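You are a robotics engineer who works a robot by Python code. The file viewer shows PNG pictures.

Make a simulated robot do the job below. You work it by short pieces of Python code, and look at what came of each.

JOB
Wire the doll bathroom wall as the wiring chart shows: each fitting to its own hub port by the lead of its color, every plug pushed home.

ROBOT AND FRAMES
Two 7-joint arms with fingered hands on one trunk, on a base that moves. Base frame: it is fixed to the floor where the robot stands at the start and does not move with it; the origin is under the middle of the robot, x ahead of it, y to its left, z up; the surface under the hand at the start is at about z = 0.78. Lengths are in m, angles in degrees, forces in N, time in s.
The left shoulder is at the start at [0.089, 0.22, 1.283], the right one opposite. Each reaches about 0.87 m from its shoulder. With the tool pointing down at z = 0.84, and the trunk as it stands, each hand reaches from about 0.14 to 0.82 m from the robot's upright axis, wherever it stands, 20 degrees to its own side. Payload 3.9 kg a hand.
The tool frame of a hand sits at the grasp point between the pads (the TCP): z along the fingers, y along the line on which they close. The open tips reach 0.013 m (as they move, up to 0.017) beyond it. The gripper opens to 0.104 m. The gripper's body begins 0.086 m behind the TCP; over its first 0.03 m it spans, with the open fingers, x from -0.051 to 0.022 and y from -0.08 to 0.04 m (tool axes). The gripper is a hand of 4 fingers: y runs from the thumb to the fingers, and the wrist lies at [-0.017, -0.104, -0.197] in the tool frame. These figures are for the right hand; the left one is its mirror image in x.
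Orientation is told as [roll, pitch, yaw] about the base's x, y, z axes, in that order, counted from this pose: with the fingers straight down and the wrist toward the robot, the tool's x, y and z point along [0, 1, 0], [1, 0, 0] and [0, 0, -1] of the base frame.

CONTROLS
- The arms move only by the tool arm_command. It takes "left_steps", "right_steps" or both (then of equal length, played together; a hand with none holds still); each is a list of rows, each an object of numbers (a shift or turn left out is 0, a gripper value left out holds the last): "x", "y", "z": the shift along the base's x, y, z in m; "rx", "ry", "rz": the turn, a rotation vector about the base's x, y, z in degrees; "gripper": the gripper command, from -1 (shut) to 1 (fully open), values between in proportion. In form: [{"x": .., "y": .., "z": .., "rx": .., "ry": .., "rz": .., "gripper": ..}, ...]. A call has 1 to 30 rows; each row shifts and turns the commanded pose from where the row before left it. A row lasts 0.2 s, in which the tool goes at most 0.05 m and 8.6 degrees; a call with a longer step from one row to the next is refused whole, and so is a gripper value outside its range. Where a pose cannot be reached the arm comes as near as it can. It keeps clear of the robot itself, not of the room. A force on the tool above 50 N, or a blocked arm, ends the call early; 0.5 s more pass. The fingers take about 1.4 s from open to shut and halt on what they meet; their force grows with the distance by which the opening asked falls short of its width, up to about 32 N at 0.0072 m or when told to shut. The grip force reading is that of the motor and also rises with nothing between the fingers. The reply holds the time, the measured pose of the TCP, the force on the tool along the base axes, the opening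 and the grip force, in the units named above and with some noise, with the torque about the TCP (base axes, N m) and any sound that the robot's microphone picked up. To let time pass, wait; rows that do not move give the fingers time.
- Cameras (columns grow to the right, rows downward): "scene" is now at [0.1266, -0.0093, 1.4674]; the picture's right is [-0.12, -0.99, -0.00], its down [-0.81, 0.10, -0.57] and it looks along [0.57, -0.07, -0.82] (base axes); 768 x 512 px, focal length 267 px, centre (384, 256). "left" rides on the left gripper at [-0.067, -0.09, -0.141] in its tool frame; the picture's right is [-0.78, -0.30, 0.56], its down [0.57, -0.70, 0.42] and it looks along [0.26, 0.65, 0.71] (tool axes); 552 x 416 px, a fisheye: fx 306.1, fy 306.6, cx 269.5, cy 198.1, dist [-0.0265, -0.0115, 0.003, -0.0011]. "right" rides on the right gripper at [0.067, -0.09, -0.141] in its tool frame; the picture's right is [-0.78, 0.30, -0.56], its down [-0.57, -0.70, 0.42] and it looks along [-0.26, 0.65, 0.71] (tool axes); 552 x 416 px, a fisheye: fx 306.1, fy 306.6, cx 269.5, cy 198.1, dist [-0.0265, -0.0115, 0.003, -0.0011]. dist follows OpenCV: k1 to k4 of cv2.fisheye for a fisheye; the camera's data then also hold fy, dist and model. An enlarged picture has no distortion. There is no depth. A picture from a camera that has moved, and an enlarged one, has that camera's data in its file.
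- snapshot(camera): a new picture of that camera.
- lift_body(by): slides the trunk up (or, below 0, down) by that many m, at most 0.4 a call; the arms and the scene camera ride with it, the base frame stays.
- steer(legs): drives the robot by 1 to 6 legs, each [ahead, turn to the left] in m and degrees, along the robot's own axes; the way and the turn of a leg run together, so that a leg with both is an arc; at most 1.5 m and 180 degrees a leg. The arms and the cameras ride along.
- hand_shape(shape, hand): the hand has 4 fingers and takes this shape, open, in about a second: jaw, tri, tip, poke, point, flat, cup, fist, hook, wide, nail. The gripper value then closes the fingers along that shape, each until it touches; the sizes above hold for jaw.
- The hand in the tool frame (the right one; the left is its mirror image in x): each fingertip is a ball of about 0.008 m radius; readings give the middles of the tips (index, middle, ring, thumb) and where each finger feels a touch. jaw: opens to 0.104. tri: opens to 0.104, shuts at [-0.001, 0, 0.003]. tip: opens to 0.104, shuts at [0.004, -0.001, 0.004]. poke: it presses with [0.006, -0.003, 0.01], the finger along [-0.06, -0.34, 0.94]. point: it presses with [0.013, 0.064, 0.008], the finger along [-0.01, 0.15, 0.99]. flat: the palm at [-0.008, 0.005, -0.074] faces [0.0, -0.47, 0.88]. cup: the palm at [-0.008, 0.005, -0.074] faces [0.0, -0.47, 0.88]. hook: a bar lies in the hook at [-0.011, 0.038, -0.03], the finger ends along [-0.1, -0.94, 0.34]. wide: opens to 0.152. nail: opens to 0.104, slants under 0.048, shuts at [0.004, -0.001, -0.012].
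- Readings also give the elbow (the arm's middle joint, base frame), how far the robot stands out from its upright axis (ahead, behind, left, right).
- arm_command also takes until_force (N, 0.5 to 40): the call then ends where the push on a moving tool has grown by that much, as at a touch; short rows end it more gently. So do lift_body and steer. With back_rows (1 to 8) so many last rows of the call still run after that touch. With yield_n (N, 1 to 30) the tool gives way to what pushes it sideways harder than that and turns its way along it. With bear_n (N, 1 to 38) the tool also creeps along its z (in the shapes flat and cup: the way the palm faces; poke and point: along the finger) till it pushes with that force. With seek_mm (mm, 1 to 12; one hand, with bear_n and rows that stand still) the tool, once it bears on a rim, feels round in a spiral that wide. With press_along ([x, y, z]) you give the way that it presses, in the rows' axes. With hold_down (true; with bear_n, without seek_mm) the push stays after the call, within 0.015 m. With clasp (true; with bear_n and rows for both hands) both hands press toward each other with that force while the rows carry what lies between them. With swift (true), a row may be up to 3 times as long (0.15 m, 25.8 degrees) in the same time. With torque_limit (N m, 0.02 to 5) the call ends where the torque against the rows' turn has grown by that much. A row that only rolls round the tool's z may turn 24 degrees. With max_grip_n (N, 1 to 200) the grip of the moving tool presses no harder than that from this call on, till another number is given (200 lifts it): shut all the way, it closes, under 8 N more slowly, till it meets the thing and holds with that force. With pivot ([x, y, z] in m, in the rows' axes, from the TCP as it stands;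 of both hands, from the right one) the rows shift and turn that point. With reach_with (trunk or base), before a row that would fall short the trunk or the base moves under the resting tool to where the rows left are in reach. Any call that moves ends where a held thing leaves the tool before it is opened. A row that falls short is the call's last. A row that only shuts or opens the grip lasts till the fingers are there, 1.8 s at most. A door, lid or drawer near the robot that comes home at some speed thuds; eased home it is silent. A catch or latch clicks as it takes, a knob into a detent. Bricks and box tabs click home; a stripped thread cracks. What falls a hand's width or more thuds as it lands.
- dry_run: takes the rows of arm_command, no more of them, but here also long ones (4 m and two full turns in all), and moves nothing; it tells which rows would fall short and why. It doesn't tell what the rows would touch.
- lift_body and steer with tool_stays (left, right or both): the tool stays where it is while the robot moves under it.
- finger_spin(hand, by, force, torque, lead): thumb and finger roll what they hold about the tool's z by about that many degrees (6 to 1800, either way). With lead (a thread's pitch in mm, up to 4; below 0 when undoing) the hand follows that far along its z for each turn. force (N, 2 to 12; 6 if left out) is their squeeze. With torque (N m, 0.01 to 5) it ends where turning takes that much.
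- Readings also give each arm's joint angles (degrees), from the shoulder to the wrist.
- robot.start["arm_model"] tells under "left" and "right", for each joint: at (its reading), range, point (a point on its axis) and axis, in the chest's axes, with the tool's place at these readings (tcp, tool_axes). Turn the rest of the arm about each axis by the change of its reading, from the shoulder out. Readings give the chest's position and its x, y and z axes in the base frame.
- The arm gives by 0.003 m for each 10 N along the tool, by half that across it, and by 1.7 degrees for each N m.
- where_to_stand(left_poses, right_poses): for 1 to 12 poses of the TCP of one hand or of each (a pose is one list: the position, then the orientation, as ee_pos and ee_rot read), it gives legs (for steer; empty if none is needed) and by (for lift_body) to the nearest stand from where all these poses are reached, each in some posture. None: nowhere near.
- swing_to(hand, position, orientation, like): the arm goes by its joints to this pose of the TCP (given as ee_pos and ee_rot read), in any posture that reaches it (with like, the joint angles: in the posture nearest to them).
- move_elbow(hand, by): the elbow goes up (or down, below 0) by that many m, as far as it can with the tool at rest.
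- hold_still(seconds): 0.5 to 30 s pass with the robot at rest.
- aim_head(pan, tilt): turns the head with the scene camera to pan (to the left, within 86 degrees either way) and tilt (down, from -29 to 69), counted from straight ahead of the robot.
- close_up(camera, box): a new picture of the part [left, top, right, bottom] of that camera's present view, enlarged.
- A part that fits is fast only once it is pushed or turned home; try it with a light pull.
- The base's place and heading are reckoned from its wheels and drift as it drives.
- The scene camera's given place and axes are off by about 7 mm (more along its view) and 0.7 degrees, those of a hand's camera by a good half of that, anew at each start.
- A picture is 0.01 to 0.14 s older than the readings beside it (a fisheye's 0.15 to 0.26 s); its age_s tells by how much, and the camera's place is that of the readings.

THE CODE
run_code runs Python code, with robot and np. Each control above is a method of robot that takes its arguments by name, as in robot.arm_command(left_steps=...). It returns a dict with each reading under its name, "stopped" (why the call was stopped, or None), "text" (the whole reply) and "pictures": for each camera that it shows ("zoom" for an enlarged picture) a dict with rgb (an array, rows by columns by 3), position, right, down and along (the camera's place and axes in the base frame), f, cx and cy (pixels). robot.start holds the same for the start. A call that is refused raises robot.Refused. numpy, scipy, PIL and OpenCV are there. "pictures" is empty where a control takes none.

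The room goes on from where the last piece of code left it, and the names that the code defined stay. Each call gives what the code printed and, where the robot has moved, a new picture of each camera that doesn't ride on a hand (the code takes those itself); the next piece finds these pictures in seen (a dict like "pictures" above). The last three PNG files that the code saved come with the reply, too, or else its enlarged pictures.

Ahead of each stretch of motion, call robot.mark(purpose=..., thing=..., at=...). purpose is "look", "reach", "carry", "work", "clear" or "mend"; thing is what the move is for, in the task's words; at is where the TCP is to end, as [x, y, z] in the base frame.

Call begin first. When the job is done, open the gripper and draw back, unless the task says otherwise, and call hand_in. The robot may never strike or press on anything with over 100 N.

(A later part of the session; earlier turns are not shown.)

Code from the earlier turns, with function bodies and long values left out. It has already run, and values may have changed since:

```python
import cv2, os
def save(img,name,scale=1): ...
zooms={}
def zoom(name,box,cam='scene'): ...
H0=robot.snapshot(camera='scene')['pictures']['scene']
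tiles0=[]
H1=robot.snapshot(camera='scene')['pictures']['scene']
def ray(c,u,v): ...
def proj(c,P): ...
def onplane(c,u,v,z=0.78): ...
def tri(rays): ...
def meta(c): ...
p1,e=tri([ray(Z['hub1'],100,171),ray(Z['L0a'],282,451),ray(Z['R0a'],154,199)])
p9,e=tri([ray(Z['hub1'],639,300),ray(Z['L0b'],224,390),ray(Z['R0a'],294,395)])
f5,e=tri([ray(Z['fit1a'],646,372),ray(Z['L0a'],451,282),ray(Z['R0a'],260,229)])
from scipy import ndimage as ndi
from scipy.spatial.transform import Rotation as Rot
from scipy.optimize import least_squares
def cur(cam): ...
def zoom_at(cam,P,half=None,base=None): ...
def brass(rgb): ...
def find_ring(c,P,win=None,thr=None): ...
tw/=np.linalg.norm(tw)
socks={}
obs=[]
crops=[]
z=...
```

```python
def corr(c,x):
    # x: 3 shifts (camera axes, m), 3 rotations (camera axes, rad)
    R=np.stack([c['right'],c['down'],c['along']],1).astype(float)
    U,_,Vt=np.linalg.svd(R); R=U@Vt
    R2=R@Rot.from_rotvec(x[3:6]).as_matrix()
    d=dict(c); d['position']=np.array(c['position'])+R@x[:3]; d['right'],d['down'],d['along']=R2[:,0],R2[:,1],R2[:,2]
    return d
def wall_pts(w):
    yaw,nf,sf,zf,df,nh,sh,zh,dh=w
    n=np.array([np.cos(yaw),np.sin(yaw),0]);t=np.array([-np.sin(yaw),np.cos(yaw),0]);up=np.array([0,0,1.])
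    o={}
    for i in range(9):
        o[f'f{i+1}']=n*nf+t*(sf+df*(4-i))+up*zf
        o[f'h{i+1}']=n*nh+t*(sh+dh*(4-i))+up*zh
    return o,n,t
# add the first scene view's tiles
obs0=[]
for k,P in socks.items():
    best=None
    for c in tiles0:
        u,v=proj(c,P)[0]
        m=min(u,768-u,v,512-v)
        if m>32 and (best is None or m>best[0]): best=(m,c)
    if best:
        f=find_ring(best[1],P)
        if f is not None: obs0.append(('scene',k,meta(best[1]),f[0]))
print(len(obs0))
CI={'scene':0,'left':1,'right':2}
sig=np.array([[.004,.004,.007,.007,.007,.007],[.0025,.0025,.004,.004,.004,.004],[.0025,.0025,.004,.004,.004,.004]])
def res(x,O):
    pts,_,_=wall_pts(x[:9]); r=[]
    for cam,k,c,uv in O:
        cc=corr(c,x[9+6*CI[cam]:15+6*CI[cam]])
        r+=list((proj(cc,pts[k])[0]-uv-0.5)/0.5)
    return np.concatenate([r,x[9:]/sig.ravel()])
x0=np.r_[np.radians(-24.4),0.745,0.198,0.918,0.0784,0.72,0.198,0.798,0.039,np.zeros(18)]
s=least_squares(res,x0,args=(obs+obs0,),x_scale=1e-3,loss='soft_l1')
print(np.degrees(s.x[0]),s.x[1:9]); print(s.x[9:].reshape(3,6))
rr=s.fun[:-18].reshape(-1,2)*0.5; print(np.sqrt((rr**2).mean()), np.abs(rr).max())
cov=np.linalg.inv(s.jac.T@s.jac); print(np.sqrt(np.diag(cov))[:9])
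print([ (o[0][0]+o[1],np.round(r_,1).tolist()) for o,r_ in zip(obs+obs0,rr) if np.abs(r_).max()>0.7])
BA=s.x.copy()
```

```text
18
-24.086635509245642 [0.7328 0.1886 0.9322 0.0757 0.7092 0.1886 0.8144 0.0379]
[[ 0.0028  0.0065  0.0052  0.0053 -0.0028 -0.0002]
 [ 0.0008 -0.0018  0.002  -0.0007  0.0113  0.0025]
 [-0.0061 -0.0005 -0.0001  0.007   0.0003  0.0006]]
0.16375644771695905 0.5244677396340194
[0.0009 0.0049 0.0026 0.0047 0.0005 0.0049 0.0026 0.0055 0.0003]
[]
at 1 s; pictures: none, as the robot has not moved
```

```python
MOUNT={k:BA[9+6*i:15+6*i].copy() for k,i in CI.items()}
def cc(c,cam): return corr(c,MOUNT[cam])
PD=dict(rb=0.0055,lb=0.024,rp=0.0014,lp=0.012,lr=0.008,r1=0.0032,r2=0.0023)
def basis(a):
    a=a/np.linalg.norm(a); h=np.array([0,0,1.]) if abs(a[2])<0.9 else np.array([1.,0,0])
    e1=np.cross(h,a);e1/=np.linalg.norm(e1);return a,e1,np.cross(a,e1)
def contour3(cam_pos,C,a,D=None,pin=True):
    """C = centre of the body. returns 3D outline points, outward 3D dirs, and part ids"""
    D=D or PD; a=a/np.linalg.norm(a)
    v=cam_pos-C; va=v@a; vp=v-va*a; dp=np.linalg.norm(vp); vp=vp/dp; w=np.cross(a,vp)
    P=[];N=[];I=[]; h=D['lb']/2
    for sg in(1,-1):
        for s in np.linspace(-h+0.003,h-0.0015,12): P.append(C+a*s+sg*w*D['rb']);N.append(sg*w);I.append(0)
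        for s in np.linspace(0.3,0.9,4): P.append(C-a*(h+D['lr']*s)+sg*w*(D['r1']+(D['r2']-D['r1'])*s));N.append(sg*w);I.append(1)
        if pin:
            for s in np.linspace(0.35,0.8,5): P.append(C+a*(h+D['lp']*s)+sg*w*D['rp']);N.append(sg*w);I.append(2)
    # front rim
    side=-1 if va>h else 1
    angs=[-65,-55,-45,45,55,65] if side<0 or abs(va-h)<0.35*dp else [-65,-50,-35,-20,0,20,35,50,65]
    for th in np.radians(angs):
        P.append(C+a*h+(D['rb']-0.0002)*(side*vp*np.cos(th)+w*np.sin(th)));N.append(a);I.append(3)
    side=-1 if va<-h else 1
    for th in np.radians([-60,-50,50,60]):
        P.append(C-a*h+(D['rb']-0.0007)*(side*vp*np.cos(th)+w*np.sin(th)));N.append(-a);I.append(4)
    if pin: P.append(C+a*(h+D['lp']));N.append(a);I.append(5)
    return np.array(P),np.array(N),np.array(I)
def sample(img,pts):
    return np.stack([ndi.map_coordinates(img[...,k],[pts[...,1]-0.5,pts[...,0]-0.5],order=1,mode='nearest') for k in range(3)],-1)
def edges(c,img,C,a,rng_mm,D=None,col=None,mask=None):
    P,N,I=contour3(c['position'],C,a,D)
    p=proj(c,P); n=proj(c,P+N*1e-4)-p; n/=np.linalg.norm(n,axis=1)[:,None]
    # normals of side edges: perpendicular to the axis' image
    ta=proj(c,P+a*1e-4)-p; ta/=np.linalg.norm(ta,axis=1)[:,None]
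    sd=I<=2; nn=np.stack([-ta[:,1],ta[:,0]],1); nn*=np.sign((nn*n).sum(1))[:,None]; n[sd]=nn[sd]
    ppm=c['f']/((C-c['position'])@c['along'])/1000
    R=max(2.5,rng_mm*ppm); st=max(0.5,ppm*0.08); ts=np.arange(-R-2*st,R+2.01*st,st)
    S=sample(img,p[:,None,:]+ts[None,:,None]*n[:,None,:])
    k=max(1,int(round(max(1.0,ppm*0.18)/st)))
    g=np.zeros(S.shape[:2]); d=S[:,2*k:]-S[:,:-2*k]
    dm=d.mean(-1,keepdims=True); g[:,k:-k]=np.sqrt((dm[...,0]**2)+4*((d-dm)**2).sum(-1))
    g=g*np.exp(-0.5*(ts/(R*0.9))**2)[None]
    j=np.clip(g.argmax(1),1,len(ts)-2); ar=np.arange(len(j))
    y0,y1,y2=g[ar,j-1],g[ar,j],g[ar,j+1]; off=np.clip(0.5*(y0-y2)/(y0-2*y1+y2-1e-9),-1,1)
    q=p+(ts[j]+off*st)[:,None]*n
    w=np.clip(y1/12,0,1)
    H,W=img.shape[:2]; w[(q[:,0]<2)|(q[:,0]>W-2)|(q[:,1]<2)|(q[:,1]>H-2)]=0
    if mask is not None: w=w*mask(P,I)
    return q,n,w,ppm,I
def fit_plug(views,x0,pose,prior=None,Dfun=None,ranges=(2.5,1.5,0.8,0.5,0.5),masks=None):
    imgs=[ndi.gaussian_filter(c['rgb'].astype(float),(0.8,0.8,0)) for c in views]
    x=np.array(x0,float)
    for rg in ranges:
        C,a=pose(x); D=Dfun(x) if Dfun else None
        E=[edges(c,im,C,a,rg,D,mask=(masks[i] if masks else None)) for i,(c,im) in enumerate(zip(views,imgs))]
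        def f(x):
            C,a=pose(x); D=Dfun(x) if Dfun else None; r=[]
            for c,(q,n,w,ppm,I) in zip(views,E):
                P,_,I2=contour3(c['position'],C,a,D)
                if len(P)!=len(q): r.append(np.zeros(len(q)));continue
                r.append(((proj(c,P)-q)*n).sum(1)*w/(0.10*ppm+0.4)/max(1,rg))
            if prior: r.append(prior(x))
            return np.concatenate(r)
        s=least_squares(f,x,loss='cauchy',x_scale='jac',max_nfev=30); x=s.x
    inl=[float(np.mean((np.abs(((proj(c,contour3(c['position'],*pose(x),Dfun(x) if Dfun else None)[0])-q)*n).sum(1))<0.25*ppm+0.5)&(w>0.4))) if len(q)==len(contour3(c['position'],*pose(x))[0]) else -1 for c,(q,n,w,ppm,I) in zip(views,E)]
    return x,inl
def draw_plug(c,C,a,D=None,size=256,half_mm=32,txt=''):
    P,N,I=contour3(c['position'],C,a,D); p=proj(c,P); m=proj(c,C+a*0.002)[0]
    ppm=c['f']/((C-c['position'])@c['along'])/1000; k=size/(2*half_mm*ppm)
    M=np.array([[k,0,size/2-k*(m[0]-0.5)],[0,k,size/2-k*(m[1]-0.5)]])
    im=cv2.warpAffine(c['rgb'],M,(size,size),flags=cv2.INTER_CUBIC)
    for q in p: cv2.circle(im,(int((size/2+k*(q[0]-m[0]))*8),int((size/2+k*(q[1]-m[1]))*8)),7,(0,255,255),-1,cv2.LINE_AA,3)
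    cv2.putText(im,txt,(2,14),0,0.5,(255,255,0)); return im
def grid(ims,n):
    ims=list(ims)
    while len(ims)%n: ims.append(np.zeros_like(ims[0]))
    return np.vstack([np.hstack(ims[i:i+n]) for i in range(0,len(ims),n)])
ZT=0.78
# rough picks in the tilted scene view H1: (body centre), (a point toward the pin)
picks=dict(orange=[((263,358),(256,356)),((256,370),(249,368.5))],pink=[((241,384),(235,380)),((229,397),(222,393))],
 purple=[((305,399),(301,409)),((319,403),(316,413))],green=[((339,419),(339,429)),((356,417),(357,427))],
 white=[((490,381),(499,381)),((496,395),(505,395))],red=[((425,462),(416,468)),((435,482),(425,488))],
 yellow=[((531,474),(534,490)),((550,478),(555,495))],blue=[((566,420),(556,417)),((572,437),(561,435))],black=[((581,333),(572,328)),((577,341),(569,337))])
def tpose(x,z=None): return np.array([x[0],x[1],ZT+PD['rb'] if z is None else z]),np.array([np.cos(x[2]),np.sin(x[2]),0])
PL={};ims=[];bs=cur('scene');PZ={}
for col,pp in picks.items():
    for i,(b,t) in enumerate(pp):
        c=cc(H1,'scene'); B=onplane(c,*b,z=ZT+0.0055); T=onplane(c,*t,z=ZT+0.0055)
        z=cc(zoom_at('scene',B,base=bs),'scene'); PZ[col,i]=z
        x,inl=fit_plug([z],[B[0],B[1],np.arctan2(*(T-B)[1::-1])],tpose,ranges=(4,3,2,1.2,0.7,0.5))
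        PL[col,i]=x; ims.append(draw_plug(z,*tpose(x),txt=f'{col}{i} {inl[0]:.2f}',size=200))
        print(col,i,x[:2],round(np.degrees(x[2]),1),inl)
save(grid(ims,6),'a.png')
```

```text
orange 0 [0.6481 0.2872] 70.3 [0.8392857142857143]
orange 1 [0.6117 0.2985] 71.0 [0.8392857142857143]
pink 0 [0.5717 0.3266] 57.0 [0.9821428571428571]
pink 1 [0.5398 0.3468] 56.9 [0.9821428571428571]
purple 0 [0.476  0.0956] -18.0 [0.0]
purple 1 [0.4972 0.1114] 162.3 [0.7924528301886793]
green 0 [0.4545 0.0594] -178.2 [0.8679245283018868]
green 1 [0.455  0.0196] -178.0 [0.8490566037735849]
white 0 [ 0.5006 -0.3471] -94.6 [0.8571428571428571]
white 1 [ 0.4628 -0.3436] -94.4 [0.8392857142857143]
red 0 [ 0.3434 -0.1286] 108.5 [0.7924528301886793]
red 1 [ 0.3073 -0.1403] 108.4 [0.8490566037735849]
yellow 0 [ 0.2963 -0.3431] 161.2 [0.7358490566037735]
yellow 1 [ 0.2848 -0.3796] 162.7 [0.7358490566037735]
blue 0 [ 0.3849 -0.4897] 69.8 [0.7924528301886793]
blue 1 [ 0.3494 -0.4766] 69.8 [0.8113207547169812]
black 0 [ 0.6187 -0.7042] 35.8 [0.8679245283018868]
black 1 [ 0.5967 -0.6733] 36.0 [0.8679245283018868]
at 1 s; pictures: a.png
```

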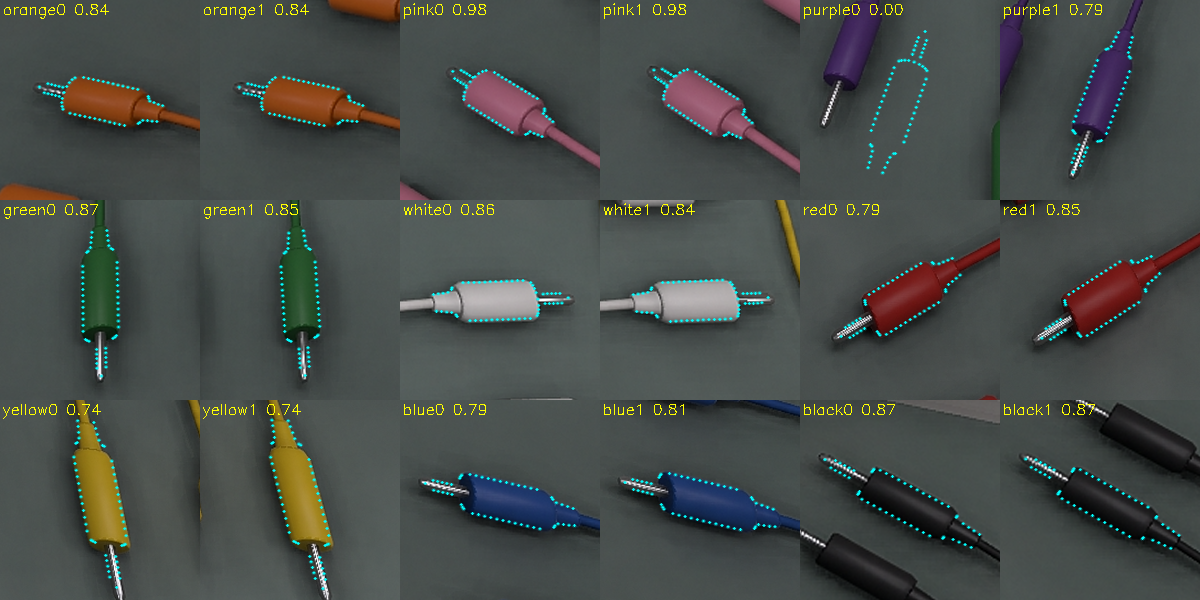

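```python
def chroma(x):
    m=x.mean(-1,keepdims=True); return (x-m)/(m+12)
def plugness(S,ref,col):
    if col=='white':
        return np.clip((S.mean(-1)/ref.mean()-0.55)/0.25,0,1)*np.exp(-0.5*(np.linalg.norm(chroma(S)-chroma(ref),axis=-1)/0.12)**2)
    if col=='black':
        return np.clip((ref.mean()*2.0+8-S.mean(-1))/(ref.mean()*0.9+6),0,1)
    cr=chroma(ref); cs=chroma(S); t=(cs@cr)/(cr@cr); perp=np.linalg.norm(cs-t[...,None]*cr,axis=-1)/np.linalg.norm(cr)
    return np.clip(t/0.8,0,1)*np.exp(-0.5*(perp/0.35)**2)
def edges(c,img,C,a,rng_mm,D=None,col=None,mask=None):
    P,N,I=contour3(c['position'],C,a,D)
    p=proj(c,P); n=proj(c,P+N*1e-4)-p; n/=np.linalg.norm(n,axis=1)[:,None]
    ta=proj(c,P+a*1e-4)-p; ta/=np.linalg.norm(ta,axis=1)[:,None]
    sd=I<=2; nn=np.stack([-ta[:,1],ta[:,0]],1); nn*=np.sign((nn*n).sum(1))[:,None]; n[sd]=nn[sd]
    ppm=c['f']/((C-c['position'])@c['along'])/1000
    R=max(2.5,rng_mm*ppm); st=max(0.5,ppm*0.08); k=max(1,int(round(max(1.0,ppm*0.18)/st))); ts=np.arange(-R-2*k*st,R+2.01*k*st,st)
    S=sample(img,p[:,None,:]+ts[None,:,None]*n[:,None,:])
    g=np.zeros(S.shape[:2]); d=S[:,2*k:]-S[:,:-2*k]
    dm=d.mean(-1,keepdims=True); g[:,k:-k]=np.sqrt((dm[...,0]**2)+4*((d-dm)**2).sum(-1))
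    if col is not None:
        name,ref=col; pl=plugness(S,ref,name); dd=np.zeros_like(g); dd[:,2*k:-2*k]=np.clip((pl[:,:-4*k]-pl[:,4*k:])*1.6,0,1)
        body=np.isin(I,(0,1,3,4)); g[body]*=dd[body]
    g=g*np.exp(-0.5*(ts/(R*0.9))**2)[None]
    j=np.clip(g.argmax(1),1,len(ts)-2); ar=np.arange(len(j))
    y0,y1,y2=g[ar,j-1],g[ar,j],g[ar,j+1]; off=np.clip(0.5*(y0-y2)/(y0-2*y1+y2-1e-9),-1,1)
    q=p+(ts[j]+off*st)[:,None]*n
    w=np.clip(y1/10,0,1); w[np.isin(I,(2,5))]*=(0.5 if rng_mm<1.3 else 0.05)
    H,W=img.shape[:2]; w[(q[:,0]<2)|(q[:,0]>W-2)|(q[:,1]<2)|(q[:,1]>H-2)]=0
    if mask is not None: w=w*mask(P,I)
    return q,n,w,ppm,I
def contour3(cam_pos,C,a,D=None,pin=True):
    D=D or PD; a=a/np.linalg.norm(a)
    v=cam_pos-C; va=v@a; vp=v-va*a; dp=np.linalg.norm(vp); vp=vp/dp; w=np.cross(a,vp)
    P=[];N=[];I=[]; h=D['lb']/2
    for sg in(1,-1):
        for s in np.linspace(-h+0.003,h-0.0015,12): P.append(C+a*s+sg*w*D['rb']);N.append(sg*w);I.append(0)
        for s in np.linspace(0.4,0.9,4): P.append(C-a*(h+D['lr']*s)+sg*w*(D['r1']+(D['r2']-D['r1'])*s));N.append(sg*w);I.append(1)
        for s in np.linspace(0.4,0.8,5): P.append(C+a*(h+D['lp']*s)+sg*w*D['rp']);N.append(sg*w);I.append(2)
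    side=-1 if va>h else 1
    for th in np.radians([-62,-52,-42,-32,32,42,52,62]):
        P.append(C+a*h+(D['rb']-0.0003)*(side*vp*np.cos(th)+w*np.sin(th)));N.append(a);I.append(3)
    side=-1 if va<-h else 1
    for th in np.radians([-62,-52,52,62]):
        P.append(C-a*h+(D['rb']-0.0009)*(side*vp*np.cos(th)+w*np.sin(th)));N.append(-a);I.append(4)
    P.append(C+a*(h+D['lp']));N.append(a);I.append(5)
    return np.array(P),np.array(N),np.array(I)
def refcol(c,img,C,a):
    _,e1,e2=basis(a); pts=np.array([C+a*s+e1*u+e2*v for s in np.linspace(-.008,.008,7) for u in(-.002,0,.002) for v in(-.002,0,.002)])
    return np.median(sample(img,proj(c,pts)),0)
def fit_plug(views,x0,pose,col,prior=None,Dfun=None,ranges=(4,3,2,1.2,0.7,0.5),masks=None,refs=None):
    imgs=[ndi.gaussian_filter(c['rgb'].astype(float),(0.8,0.8,0)) for c in views]
    x=np.array(x0,float)
    for rg in ranges:
        C,a=pose(x); D=Dfun(x) if Dfun else None
        E=[edges(c,im,C,a,rg,D,col=(col,refs[i] if refs and refs[i] is not None else refcol(c,im,C,a)),mask=(masks[i] if masks else None)) for i,(c,im) in enumerate(zip(views,imgs))]
        def f(x):
            C,a=pose(x); D=Dfun(x) if Dfun else None; r=[]
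            for c,(q,n,w,ppm,I) in zip(views,E):
                P,_,_=contour3(c['position'],C,a,D)
                r.append(((proj(c,P)-q)*n).sum(1)*w/(0.10*ppm+0.4)/max(1,rg))
            if prior: r.append(prior(x))
            return np.concatenate(r)
        s=least_squares(f,x,loss='cauchy',x_scale='jac',max_nfev=30); x=s.x
    inl=[round(float(np.mean((np.abs(((proj(c,contour3(c['position'],*pose(x),Dfun(x) if Dfun else None)[0])-q)*n).sum(1))<0.25*ppm+0.5)&(w>0.3))),2) for c,(q,n,w,ppm,I) in zip(views,E)]
    return x,inl
picks['purple'][0]=((305,399),(301,409))
ims=[];PV={}
bl,br=cur('left'),cur('right')
for col,pp in picks.items():
    for i,(b,t) in enumerate(pp):
        c=cc(H1,'scene'); B=onplane(c,*b,z=ZT+0.0055); T=onplane(c,*t,z=ZT+0.0055); z=PZ[col,i]
        x,inl=fit_plug([z],[B[0],B[1],np.arctan2(*(T-B)[1::-1])],tpose,col)
        PL[col,i]=x; C,a=tpose(x); views=[z]
        for cam,b_ in(('left',bl),('right',br)):
            u,v=proj(cc(b_,cam),C)[0]
            if 15<u<537 and 15<v<405 and (cam,col) in [('left','purple'),('left','green'),('left','red'),('right','white'),('right','yellow'),('right','blue'),('left','orange')]:
                views.append(cc(zoom_at(cam,C,base=b_),cam))
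        PV[col,i]=views
        if len(views)>1:
            x2,inl2=fit_plug(views,np.r_[x,ZT+0.0055,PD['rb'],PD['lb'],PD['lp']],lambda x:tpose(x,x[3]),col,Dfun=lambda x:dict(PD,rb=x[4],lb=x[5],lp=x[6]),prior=lambda x:(x[4:7]-[.0055,.024,.012])/[.001,.002,.001])
            print(col,i,x[:2],round(np.degrees(x[2]),1),inl,'|',x2[:2],x2[3:],inl2)
            ims.append(draw_plug(views[1],*tpose(x2,x2[3]),size=170,txt=col+str(i)))
        else: print(col,i,x[:2],round(np.degrees(x[2]),1),inl)
        ims.append(draw_plug(z,*tpose(x),txt=f'{col}{i} s',size=170))
save(grid(ims,8),'a.png')
```

```text
orange 0 [0.648  0.2872] 70.7 [0.82] | [0.6454 0.2855] [0.7892 0.0058 0.0238 0.0125] [0.82, 0.87]
orange 1 [0.6116 0.2985] 71.3 [0.8] | [0.6196 0.3039] [0.7735 0.0059 0.024  0.0108] [0.82, 0.11]
pink 0 [0.5717 0.3266] 57.2 [0.98]
pink 1 [0.5398 0.3468] 57.2 [0.98]
purple 0 [0.5096 0.1477] 160.4 [0.8] | [0.5078 0.1468] [0.7889 0.0057 0.0236 0.0131] [0.82, 0.93]
purple 1 [0.4972 0.1114] 162.3 [0.8] | [0.4953 0.1106] [0.7894 0.0057 0.0235 0.0131] [0.82, 0.87]
green 0 [0.4545 0.0595] -178.7 [0.82] | [0.4531 0.0591] [0.7887 0.0058 0.0236 0.0131] [0.84, 1.0]
green 1 [0.455  0.0197] -178.6 [0.82] | [0.4536 0.0194] [0.7887 0.0057 0.0236 0.0131] [0.84, 1.0]
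white 0 [ 0.5006 -0.3472] -94.8 [0.76] | [ 0.4986 -0.3455] [0.7893 0.0057 0.0234 0.0127] [0.75, 0.82]
white 1 [ 0.4627 -0.3436] -94.6 [0.78] | [ 0.461  -0.3421] [0.7892 0.0058 0.0234 0.0128] [0.75, 0.84]
red 0 [ 0.3436 -0.1284] 107.4 [0.71] | [ 0.3424 -0.1275] [0.7889 0.0057 0.0227 0.0129] [0.82, 0.93]
red 1 [ 0.3075 -0.1399] 107.1 [0.69]
yellow 0 [ 0.2946 -0.3426] 162.0 [0.84]
yellow 1 [ 0.2834 -0.3795] 164.0 [0.75]
blue 0 [ 0.3848 -0.4897] 69.8 [0.8] | [ 0.3837 -0.4876] [0.7888 0.0057 0.0236 0.0131] [0.82, 0.82]
blue 1 [ 0.3493 -0.4766] 69.9 [0.82]
black 0 [ 0.6191 -0.7048] 34.3 [0.51]
black 1 [ 0.5946 -0.6714] 45.1 [0.45]
at 1 s; pictures: a.png
```

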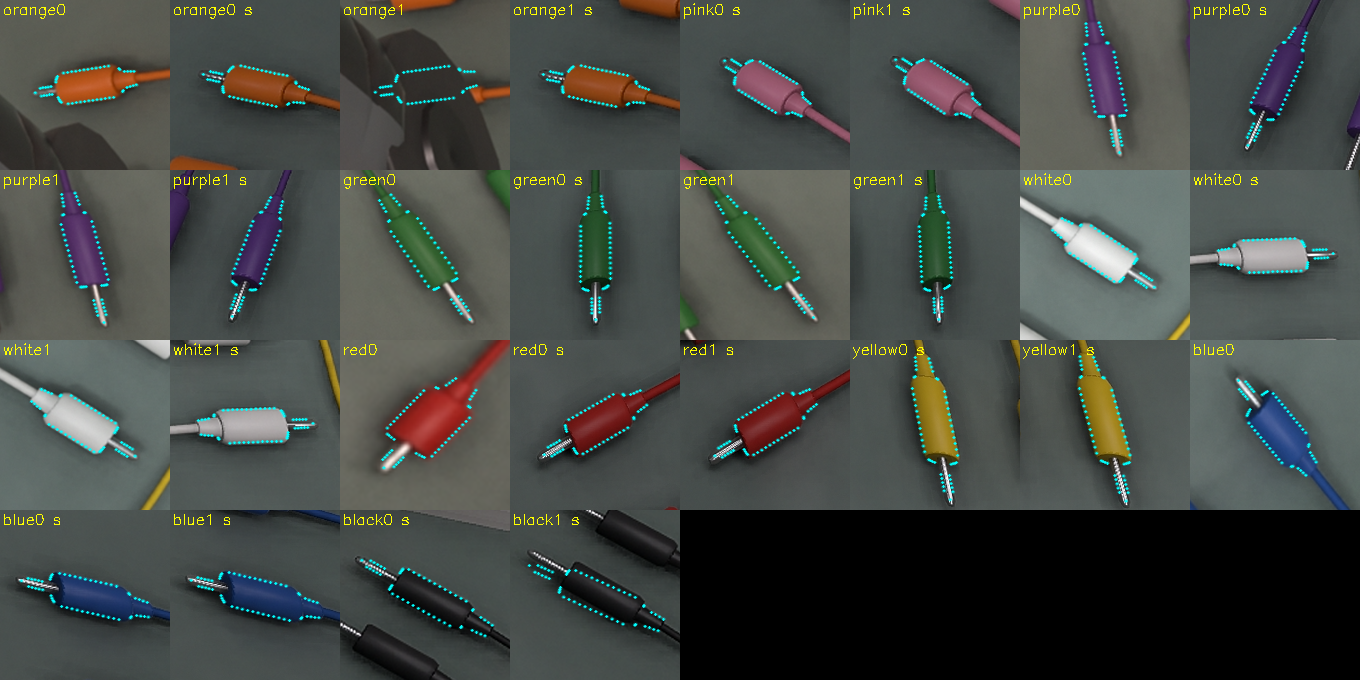

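```python
PD.update(rb=0.00575,lb=0.0237,lp=0.013); ZT=0.7833
for col,pp in picks.items():
    for i in range(2):
        x0=PL[col,i].copy()
        if col=='black': x0[2]=np.radians(36)
        PL[col,i],inl=fit_plug([PZ[col,i]],x0,tpose,col) if col!='black' else (np.array([[0.6187,-0.7042,np.radians(35.8)],[0.5967,-0.6733,np.radians(36)]][i]),0)
WP,WN,WT=wall_pts(BA[:9])
for k,x in PL.items(): print(k,'n,s=%.3f %.3f'%(x[0]*WN[0]+x[1]*WN[1],x[0]*WT[0]+x[1]*WT[1]),'head rel wall %.0f'%((np.degrees(x[2]-BA[0])+180)%360-180))
AM=robot.start['arm_model']
class Arm:
    def __init__(s,side):
        m=AM[side]; s.q0=np.radians(m['at']); s.lim=np.radians(m['range']); s.p=np.array(m['point']); s.a=np.array(m['axis']); s.a/=np.linalg.norm(s.a,axis=1)[:,None]
        s.tcp=np.array(m['tcp']); R=np.array(m['tool_axes']).T; U,_,V=np.linalg.svd(R); s.R=U@V; s.side=side
        s.K=[np.array([[0,-a[2],a[1]],[a[2],0,-a[0]],[-a[1],a[0],0]]) for a in s.a]; s.K2=[k@k for k in s.K]
    def fk(s,q):
        R=np.eye(3);t=np.zeros(3);P=np.zeros((7,3));A=np.zeros((7,3))
        for i in range(7):
            P[i]=R@s.p[i]+t;A[i]=R@s.a[i]; d=q[i]-s.q0[i]
            Ri=np.eye(3)+np.sin(d)*s.K[i]+(1-np.cos(d))*s.K2[i]
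            t=t+R@(s.p[i]-Ri@s.p[i]);R=R@Ri
        return R@s.tcp+t,R@s.R,P,A
    def ik(s,p,R,q,it=60,margin=np.radians(3),null=0.0):
        q=np.array(q,float); lo=s.lim[:,0]+margin;hi=s.lim[:,1]-margin
        for _ in range(it):
            tp,tR,P,A=s.fk(q); e=np.r_[p-tp,0.25*rotvec(R@tR.T)]
            err=np.linalg.norm(e)
            if err<2e-4 and (null==0 or _>it-8): break
            J=np.vstack([np.cross(A,tp-P).T,0.25*A.T])
            if err>0.1: e*=0.1/err
            dq=J.T@np.linalg.solve(J@J.T+1e-4*np.eye(6),e)
            act=((q<=lo+1e-6)&(dq<0))|((q>=hi-1e-6)&(dq>0))
            if act.any():
                J[:,act]=0; dq=J.T@np.linalg.solve(J@J.T+1e-4*np.eye(6),e)
            if null and _<it-8:
                mid=s.lim.mean(1);hw=(s.lim[:,1]-s.lim[:,0])/2; g=-null*((q-mid)/hw)**5/hw
                dq+=g-J.T@np.linalg.solve(J@J.T+1e-6*np.eye(6),J@g)
            m=np.abs(dq).max(); 
            if m>0.4: dq*=0.4/m
            q=np.clip(q+dq,lo,hi)
        return q,err
def rotvec(R):
    v=np.array([R[2,1]-R[1,2],R[0,2]-R[2,0],R[1,0]-R[0,1]])/2; s=np.linalg.norm(v); c=(np.trace(R)-1)/2
    if s<1e-6: return v if c>0 else Rot.from_matrix(R).as_rotvec()
    return v/s*np.arctan2(s,c)
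ARM={k:Arm(k) for k in('left','right')}
R0=np.array([[0,1,0],[1,0,0],[0,0,-1.]]).T
def rpy2R(rpy): return Rot.from_euler('xyz',rpy,degrees=True).as_matrix()@R0
def R2rpy(R): return Rot.from_matrix(R@R0.T).as_euler('xyz',degrees=True)
for k,A_ in ARM.items():
    tp,tR,P,A=A_.fk(np.zeros(7)); print(k,tp);print(tR);print(np.c_[P,A])
```

```text
('orange', 0) n,s=0.473 0.524 head rel wall 95
('orange', 1) n,s=0.435 0.520 head rel wall 95
('pink', 0) n,s=0.387 0.529 head rel wall 81
('pink', 1) n,s=0.350 0.534 head rel wall 81
('purple', 0) n,s=0.404 0.341 head rel wall -175
('purple', 1) n,s=0.407 0.303 head rel wall -174
('green', 0) n,s=0.389 0.239 head rel wall -155
('green', 1) n,s=0.406 0.203 head rel wall -154
('white', 0) n,s=0.596 -0.112 head rel wall -71
('white', 1) n,s=0.561 -0.124 head rel wall -71
('red', 0) n,s=0.365 0.023 head rel wall 132
('red', 1) n,s=0.337 -0.002 head rel wall 132
('yellow', 0) n,s=0.407 -0.191 head rel wall -174
('yellow', 1) n,s=0.412 -0.229 head rel wall -172
('blue', 0) n,s=0.549 -0.288 head rel wall 94
('blue', 1) n,s=0.512 -0.291 head rel wall 94
('black', 0) n,s=0.852 -0.390 head rel wall 60
('black', 1) n,s=0.820 -0.371 head rel wall 60
left [ 0.035   0.2679 -0.8497]
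[[ 0.0001  0.7987 -0.6017]
 [ 1.     -0.0001  0.0001]
 [ 0.     -0.6017 -0.7987]]
[[ 0.0698  0.1537  0.0001  0.     -0.9554 -0.2954]
 [ 0.0698  0.2231  0.0001  1.     -0.0001  0.0001]
 [ 0.0698  0.2231 -0.0867 -0.0001  0.0001  1.    ]
 [ 0.0996  0.2231 -0.2891 -0.0002 -1.      0.0001]
 [ 0.0697  0.2231 -0.3981 -0.     -0.      1.    ]
 [ 0.0698  0.2847 -0.6299 -0.0002 -1.      0.    ]
 [ 0.0699  0.2846 -0.685  -0.0001  0.      1.    ]]
right [ 0.0351 -0.2677 -0.8499]
[[-0.      0.7987 -0.6017]
 [ 1.     -0.0001 -0.0001]
 [-0.0001 -0.6017 -0.7987]]
[[ 0.0698 -0.1534  0.0001  0.     -0.9553  0.2956]
 [ 0.0698 -0.2229  0.0001 -1.      0.     -0.0002]
 [ 0.0698 -0.2229 -0.0867  0.0002 -0.0001 -1.    ]
 [ 0.0996 -0.2229 -0.2891 -0.     -1.      0.0001]
 [ 0.0698 -0.2229 -0.3982  0.0002 -0.0002 -1.    ]
 [ 0.0699 -0.2845 -0.63    0.     -1.      0.0002]
 [ 0.0699 -0.2845 -0.6851  0.0002 -0.0001 -1.    ]]
at 1 s; pictures: none, as the robot has not moved
```

```python
robot.mark(purpose='reach',thing='lead plug (fingertip pinch)',at=robot.start['right_ee_pos'])
r=robot.hand_shape(shape='tip',hand='right')
print(r['text'])
z=zoom('t1',[510,190,630,300]); save(z['rgb'],'a.png')
R_tip=cur('right'); save(R_tip['rgb'],'b.png',1.5)
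```

```text
t: 2.1
left_ee_pos: [0.5134, 0.0861, 1.2452]
left_ee_rot: [-0.1, 0.0, 0.0]
left_ft_force: [-0.4, -0.1, 0.3]
left_wrist_torque: [-0.02, 0.02, 0.0]
left_opening: 0.1041
left_grip_force: 0.0
left_shape: jaw
left_fingertips: [[-0.0119, 0.0596, 0.0025], [0.0115, 0.0598, 0.004], [0.035, 0.0594, -0.0006], [-0.0003, -0.06, 0.0017]]
left_joint angles: [64.2, 50.0, -34.0, 128.6, 58.5, -111.1, 71.2]
left_elbow: [0.3264, 0.383, 1.2414]
right_ee_pos: [0.4881, -0.3606, 1.1967]
right_ee_rot: [-0.1, 0.0, -0.1]
right_ft_force: [-0.2, 0.7, 0.2]
right_wrist_torque: [-0.01, -0.02, 0.01]
right_opening: 0.0981
right_grip_force: 0.1
right_shape: tip
right_fingertips: [[0.0115, 0.058, 0.0024], [-0.0106, -0.0025, -0.0409], [-0.0305, -0.0073, -0.0501], [0.0, -0.0597, 0.0006]]
right_joint angles: [-10.4, 93.5, 29.1, 109.1, -91.6, 71.6, -161.1]
right_elbow: [0.0818, -0.5118, 1.2981]
trunk travel left (down, up): [-0.725, 0.215]
robot x, y, heading: [-0.0022, -0.0009, 0.2]
stands out: [0.592, 0.235, 0.458, 0.575]
chest position: [-0.0003, -0.0004, 1.2715]
chest axes: [[1.0, 0.0, -0.0001], [0.0, 1.0, 0.0001], [0.0001, -0.0001, 1.0]]
head pan, tilt: [-6.9, 35.9]
at 2 s; pictures: scene, a.png, b.png
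```

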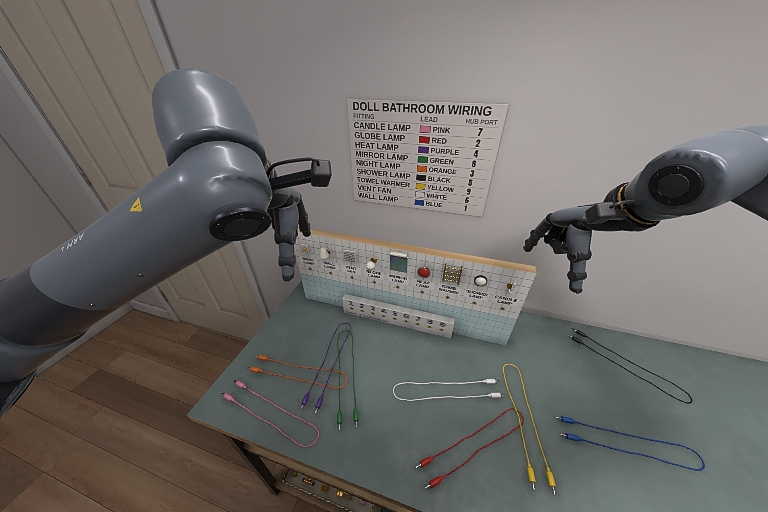

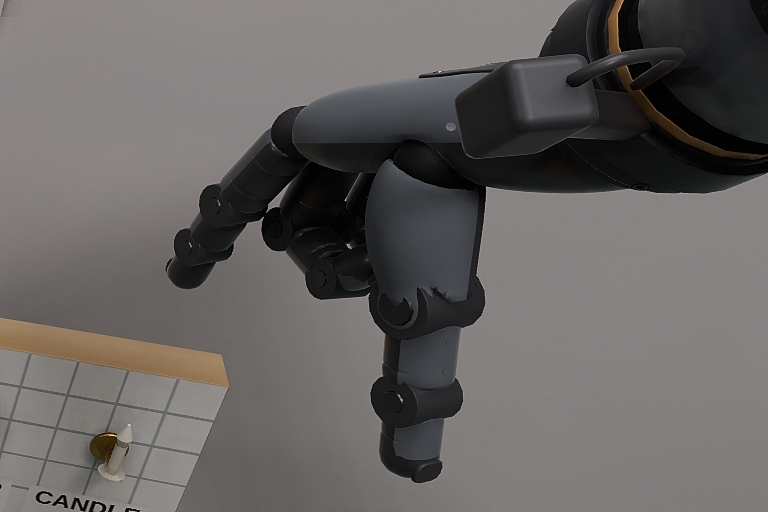

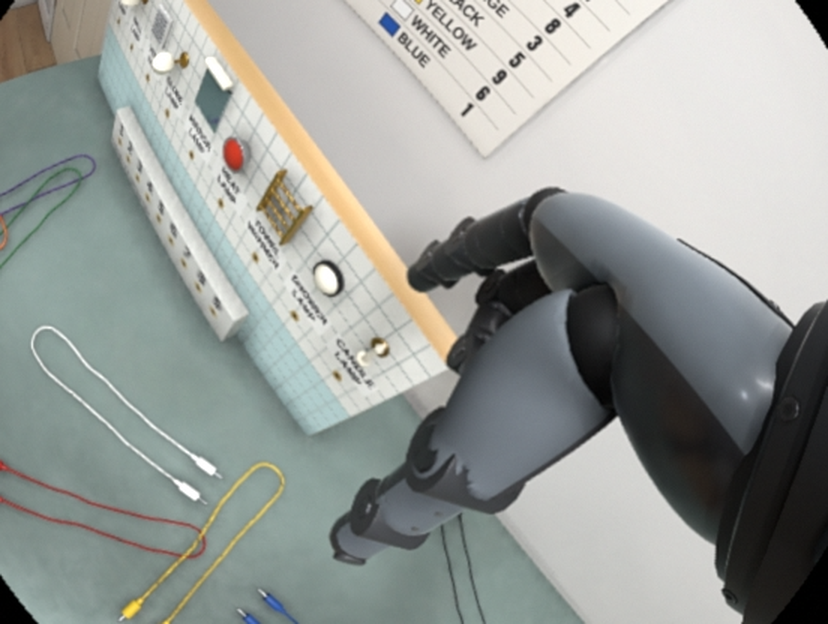

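```python
ST=r
c=cc(zooms['t1'],'scene'); Rt=rpy2R(ST['right_ee_rot']); pt=np.array(ST['right_ee_pos'])
def to_tool_plane(c,u,v,x):
    o,d=ray(c,u,v); o=Rt.T@(o-pt); d=Rt.T@d; return o+d*(x-o[0])/d[0]
for n,(u,v,x) in dict(idx_tip=(187,268,.0115),idx_dip=(183,241,.021),idx_pip=(210,199,.022),idx_mcp=(285,128,.024),mid_pip=(274,229,0),mid_dip=(317,280,-.001),th_tip=(411,453,0),th_ip=(391,402,.011),th_mcp=(394,307,.014),cam=(470,120,.067)).items(): print(n,to_tool_plane(c,u,v,x))
for i,t in enumerate(ST['right_fingertips']): print(i,proj(c,pt+Rt@np.array(t)))
print(Rt.T@(c['position']-pt))
z=zoom('t4',[545,215,605,265]); save(z['rgb'],'a.png')
z=zoom('t5',[270,160,370,260],'right'); save(z['rgb'],'b.png',1.4)
print(robot.dry_run(right_steps=[dict(x=0.1,z=-0.2,ry=20)]))
```

```text
idx_tip [0.0115 0.0608 0.0053]
idx_dip [ 0.021   0.057  -0.0115]
idx_pip [ 0.022   0.0495 -0.0363]
idx_mcp [ 0.024   0.0237 -0.0813]
mid_pip [ 0.      0.0367 -0.0284]
mid_dip [-0.001   0.0083 -0.0232]
th_tip [ 0.     -0.0603  0.0032]
th_ip [ 0.011  -0.0538 -0.0157]
th_mcp [ 0.014  -0.0409 -0.0468]
cam [ 0.067  -0.0849 -0.1423]
0 [[192.7179 265.9489]]
1 [[378.1163 254.681 ]]
2 [[448.6875 236.896 ]]
3 [[412.9158 446.2733]]
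[ 0.3452 -0.3449 -0.2916]
{'stopped': None, 'text': 'every row is in reach\nright fingertips at the last pose, as now bent (base frame): [[0.641, -0.348, 0.973], [0.599, -0.371, 1.035], [0.599, -0.39, 1.046], [0.531, -0.36, 1.015]]', 'every row is in reach': '', 'right fingertips at the last pose, as now bent (base frame)': [[0.641, -0.348, 0.973], [0.599, -0.371, 1.035], [0.599, -0.39, 1.046], [0.531, -0.36, 1.015]], 'pictures': {}}
at 2 s; pictures: scene, a.png, b.png
```

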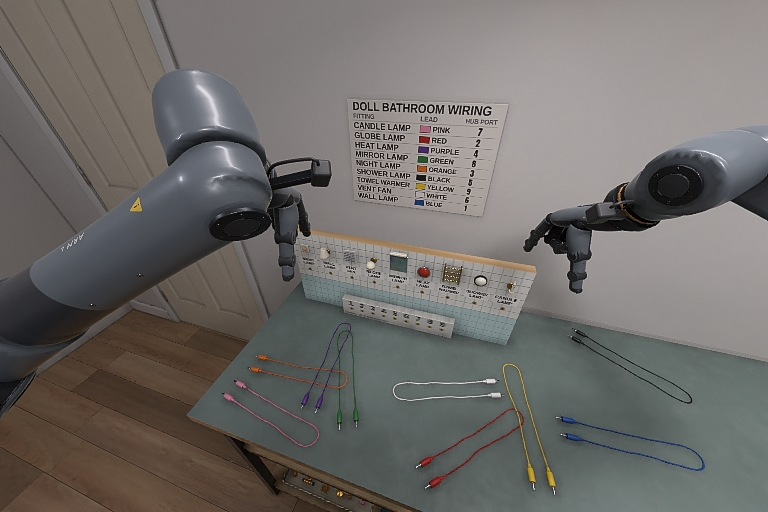

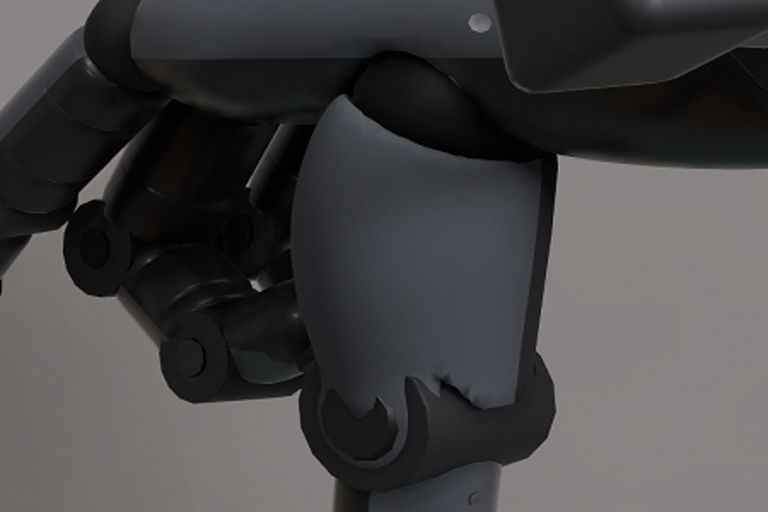

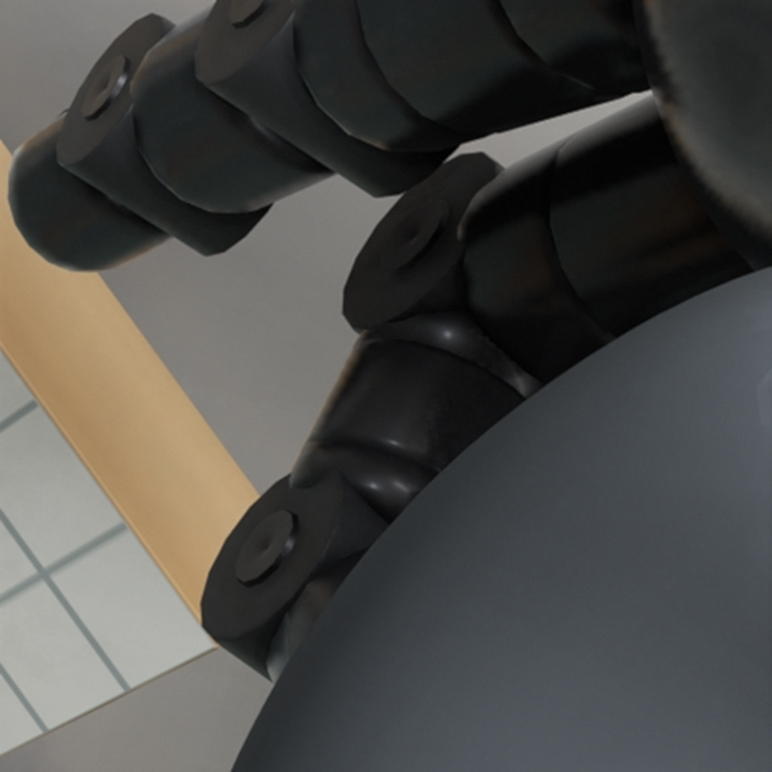

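```python
def W(p): p=np.asarray(p); return np.array([p@WN,p@WT,p[2]])
def S_(n): return cc(zooms[n],'scene')
def L_(n): return cc(zooms[n],'left')
def R_(n): return cc(zooms[n],'right')
for n,rs in dict(globe=[ray(S_('fit1a'),483,243),ray(L_('L0a'),298,274),ray(R_('R0a'),199,100)],
                 shade=[ray(S_('fit1a'),205,186),ray(L_('L0a'),80,352)],
                 ringknuckle=[],
                 candle=[ray(R_('R0a'),452,441),ray(S_('t1'),112,470)],
                 topR=[ray(R_('R0a'),538,450),ray(S_('t1'),229,387)],
                 hubTR=[ray(S_('hub1'),714,265),ray(R_('R0a'),322,408)],
                 hubBR=[ray(S_('hub1'),695,349),ray(R_('R0a'),307,427)],
                 wallBR=[ray(cc(H0,'scene'),502,243),ray(R_('R0a'),395,520)],
                 towel=[ray(L_('L0b'),272,250),ray(R_('R0a'),372,329)]).items():
    if rs: p,e=tri(rs); print(n,W(p),np.round(e,4))
c=S_('t4'); print('ring pip',to_tool_plane(c,240,232,-0.022),'mid pip',to_tool_plane(c,95,248,0),'mid dip',to_tool_plane(c,190,357,0))
for n,(u,v) in dict(cornerFL=(209,301),frontedge=(520,403),back1=(530,214),back2=(760,266),leftedge=(297,184)).items(): print(n,W(onplane(cc(H0,'scene'),u,v,ZT)))
z=zoom('base',[400,330,552,416],'left'); save(z['rgb'],'a.png')
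save(cv2.resize(H0['rgb'][330:470,280:520],None,fx=4,fy=4,interpolation=cv2.INTER_CUBIC),'b.png')
```

```text
globe [0.7041 0.2637 1.0203] [0.0004 0.0006 0.0003]
shade [0.7042 0.412  1.0221] [0.0006 0.0006]
candle [ 0.7106 -0.1136  1.0198] [0.0001 0.0001]
topR [ 0.7482 -0.1639  1.0615] [0.0006 0.0006]
hubTR [0.7146 0.004  0.8462] [0.0007 0.0007]
hubBR [0.7145 0.0046 0.7801] [0.0001 0.0001]
wallBR [ 0.7339 -0.1595  0.7878] [0.0017 0.0017]
towel [0.7273 0.0161 0.9959] [0.0013 0.0013]
ring pip [-0.022   0.0302 -0.0341] mid pip [ 0.      0.0358 -0.0289] mid dip [ 0.      0.0066 -0.025 ]
cornerFL [0.286  0.6026 0.7833]
frontedge [ 0.2823 -0.2249  0.7833]
back1 [ 0.8985 -0.2485  0.7833]
back2 [ 0.8763 -0.9082  0.7833]
leftedge [0.8012 0.6045 0.7833]
at 2 s; pictures: a.png, b.png
```

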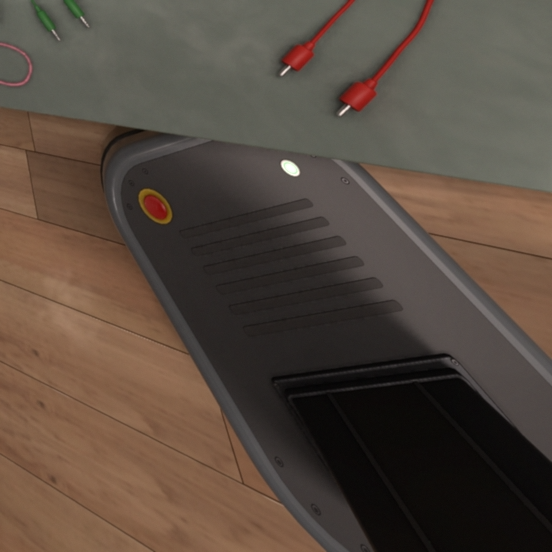

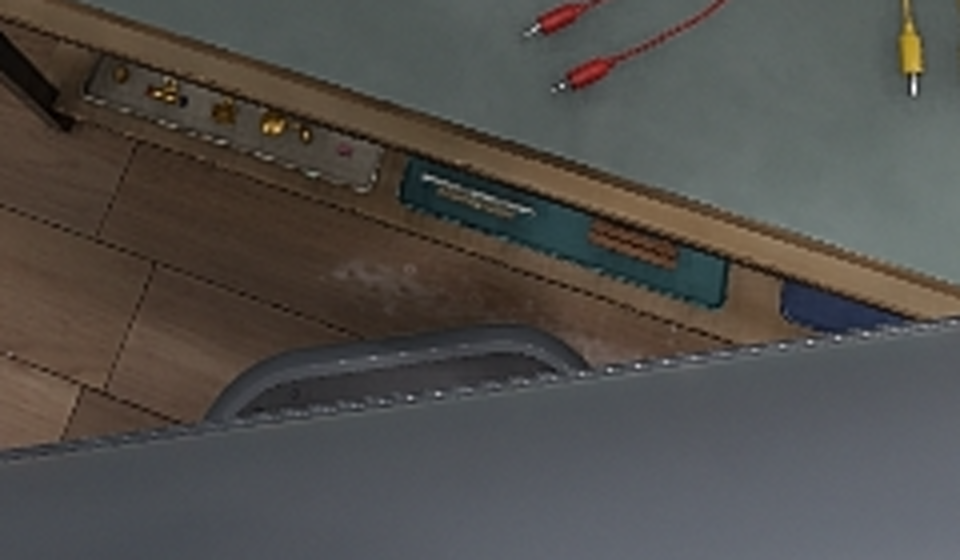

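```python
import time
TH=np.radians(38); SG={'right':1,'left':-1}; UP=np.array([0,0,1.])
PC={s:np.array([SG[s]*0.004,-0.0005,0.004]) for s in SG}
def grasp_R(side,a,roll=0,th=None):
    th=TH if th is None else th
    a=np.array(a,float);a/=np.linalg.norm(a); up=UP-a*(UP@a); up/=np.linalg.norm(up)
    z=a*np.sin(th)-up*np.cos(th); x=SG[side]*(a*np.cos(th)+up*np.sin(th)); R=np.stack([x,np.cross(z,x),z],1)
    return Rot.from_rotvec(a*np.radians(roll)*SG[side]).as_matrix()@R   # roll>0 brings the wrist over the plug
def bfk(A_,q):
    n=len(q);R=np.tile(np.eye(3),(n,1,1));t=np.zeros((n,3));P=np.zeros((n,7,3));A=np.zeros((n,7,3))
    for i in range(7):
        P[:,i]=R@A_.p[i]+t;A[:,i]=R@A_.a[i];d=(q[:,i]-A_.q0[i])[:,None,None]
        Ri=np.eye(3)+np.sin(d)*A_.K[i]+(1-np.cos(d))*A_.K2[i]
        t=t+np.einsum('nij,nj->ni',R,A_.p[i]-Ri@A_.p[i]);R=R@Ri
    return R@A_.tcp+t,R@A_.R,P,A
def bik(A_,p,R,q,it=50,margin=8,elbow_min=22):
    lo=A_.lim[:,0]+np.radians(margin);hi=A_.lim[:,1]-np.radians(margin); lo=lo.copy(); lo[3]=np.radians(elbow_min); q=np.clip(q.copy(),lo,hi)
    for _ in range(it):
        tp,tR,P,A=bfk(A_,q); e=np.concatenate([p-tp,0.25*Rot.from_matrix(R@tR.transpose(0,2,1)).as_rotvec()],1); err=np.linalg.norm(e,axis=1)
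        e=e*np.minimum(1,0.12/(err+1e-9))[:,None]
        J=np.concatenate([np.cross(A,tp[:,None]-P),0.25*A],2).transpose(0,2,1)
        for k in range(2):
            dq=(J.transpose(0,2,1)@np.linalg.solve(J@J.transpose(0,2,1)+2e-4*np.eye(6),e[...,None]))[...,0]
            act=((q<=lo+1e-6)&(dq<0))|((q>=hi-1e-6)&(dq>0)); J=J*(~act)[:,None,:]
        dq*=np.minimum(1,0.45/(np.abs(dq).max(1)+1e-9))[:,None]; q=np.clip(q+dq,lo,hi)
    return q,err,P
def stand_T(n,s,h,dz):
    yaw=BA[0]+np.radians(h); return Rot.from_euler('z',yaw).as_matrix(), WN*n+WT*s+UP*(1.2715+dz)
SEED={'right':np.radians([[30,40,0,80,0,40,0],[30,60,30,80,-90,60,-120],[30,60,30,80,90,-60,60],[50,30,-20,70,60,50,120],[50,30,-20,70,-60,-50,-60],[40,70,40,70,0,-50,140]])}
SEED['left']=SEED['right']*np.array([1,1,-1,1,-1,1,-1])
# check the mirror rule
qq=SEED['right'][1]; print(ARM['right'].fk(qq)[0]);
for m in ([1,1,-1,1,-1,1,-1],[1,1,1,1,1,1,1],[1,1,1,1,1,-1,1]): print(m,ARM['left'].fk(qq*np.array(m))[0])
```

```text
[ 0.6092 -0.4351  0.1867]
[1, 1, -1, 1, -1, 1, -1] [0.6663 0.4921 0.0268]
[1, 1, 1, 1, 1, 1, 1] [0.6092 0.4353 0.1863]
[1, 1, 1, 1, 1, -1, 1] [0.3356 0.6387 0.356 ]
at 2 s; pictures: none, as the robot has not moved
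```

```python
SEED['left']=SEED['right'].copy()
JOB=dict(pink=('h7','f9'),red=('h2','f4'),purple=('h4','f6'),green=('h8','f5'),orange=('h3','f1'),black=('h5','f8'),yellow=('h9','f7'),white=('h6','f3'),blue=('h1','f2'))
def targets(side):
    T={}
    for (col,i),x in PL.items():
        C,a=tpose(x); R=grasp_R(side,a); T[f'{col}{i}']=(C+UP*0.002-R@PC[side],R)
    for k,P in WP.items():
        for roll in(0,25):
            R=grasp_R(side,WN,roll); T[k+('' if roll==0 else 'r')]=(P-WN*0.012-R@PC[side],R)
    return T
def reach(side,stands,T):
    names=list(T); ps=[];Rs=[]
    for st in stands:
        Rb,tb=stand_T(*st)
        for k in names: ps.append(Rb.T@(T[k][0]-tb)); Rs.append(Rb.T@T[k][1])
    ns=len(SEED[side]); ps=np.repeat(np.array(ps),ns,0);Rs=np.repeat(np.array(Rs),ns,0); q=np.tile(SEED[side],(len(ps)//ns,1))
    q,err,P=bik(ARM[side],ps,Rs,q,it=40)
    ok=(err<1e-3).reshape(len(stands),len(names),ns).any(2)
    return names,ok
t0=time.time()
stands=[(0,s,h,dz) for dz in(0,-0.15) for s in(0,0.19) for h in(-25,0,24,45)]
for side in('right','left'):
    names,ok=reach(side,stands,targets(side)); print(side)
    for st,o in zip(stands,ok):
        d=dict(zip(names,o))
        print(st,'picks',' '.join(c for c in JOB if d[c+'0'] and d[c+'1']),'| h',''.join(str(i) if d[f'h{i}'] else ('r' if d[f'h{i}r'] else '.') for i in range(1,10)),'| f',''.join(str(i) if d[f'f{i}'] else ('r' if d[f'f{i}r'] else '.') for i in range(1,10)))
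print(time.time()-t0)
```

```text
right
(0, 0, -25, 0) picks red blue | h ......... | f ........r
(0, 0, 0, 0) picks red yellow blue | h ........r | f ......r89
(0, 0, 24, 0) picks red green yellow white blue | h ...rrr789 | f ...rr6789
(0, 0, 45, 0) picks pink red purple green orange yellow white blue | h .rr456789 | f ..r456789
(0, 0.19, -25, 0) picks red | h ......... | f ......rr9
(0, 0.19, 0, 0) picks pink red purple green orange | h ...rr6789 | f ...r56789
(0, 0.19, 24, 0) picks pink red purple green orange yellow white blue | h r23456789 | f .r3456789
(0, 0.19, 45, 0) picks pink red purple green orange yellow white | h 123456789 | f r23456789
(0, 0, -25, -0.15) picks red yellow blue | h ......... | f .......r9
(0, 0, 0, -0.15) picks red yellow blue | h ......rr9 | f .....r789
(0, 0, 24, -0.15) picks red purple green orange black yellow white blue | h ..rr56789 | f ...r56789
(0, 0, 45, -0.15) picks pink red purple green orange black yellow white blue | h r23456789 | f ..r456789
(0, 0.19, -25, -0.15) picks red blue | h ......rr9 | f .....r789
(0, 0.19, 0, -0.15) picks pink red purple green orange yellow white blue | h .rr456789 | f ...456789
(0, 0.19, 24, -0.15) picks pink red purple green orange yellow white blue | h 123456789 | f r23456789
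(0, 0.19, 45, -0.15) picks pink red purple green orange white blue | h 123456789 | f 123456789
left
(0, 0, -25, 0) picks pink red purple green orange yellow white | h 123456789 | f 123456789
(0, 0, 0, 0) picks pink red purple green orange white | h 123456789 | f 1234567r.
(0, 0, 24, 0) picks pink green | h rrrr..... | f 1234rr...
(0, 0, 45, 0) picks  | h ......... | f .........
(0, 0.19, -25, 0) picks pink red purple green orange white | h 12345678r | f 1234567r.
(0, 0.19, 0, 0) picks pink purple green orange | h 1234rr... | f 12345r...
(0, 0.19, 24, 0) picks green | h ......... | f 1rr......
(0, 0.19, 45, 0) picks  | h ......... | f .........
(0, 0, -25, -0.15) picks pink red purple green orange yellow white | h 123456789 | f 123456789
(0, 0, 0, -0.15) picks pink red purple green orange yellow white | h 123456789 | f 12345678r
(0, 0, 24, -0.15) picks pink red purple green white | h 1234567rr | f 123456r..
(0, 0, 45, -0.15) picks pink green | h ......... | f .........
(0, 0.19, -25, -0.15) picks pink red purple green orange yellow white | h 123456789 | f 12345678r
(0, 0.19, 0, -0.15) picks pink purple green orange white | h 123456rr. | f 123456...
(0, 0.19, 24, -0.15) picks purple green orange | h 12rr..... | f 123r.....
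(0, 0.19, 45, -0.15) picks green | h ......... | f .........
5.220295429229736
at 2 s; pictures: none, as the robot has not moved
```

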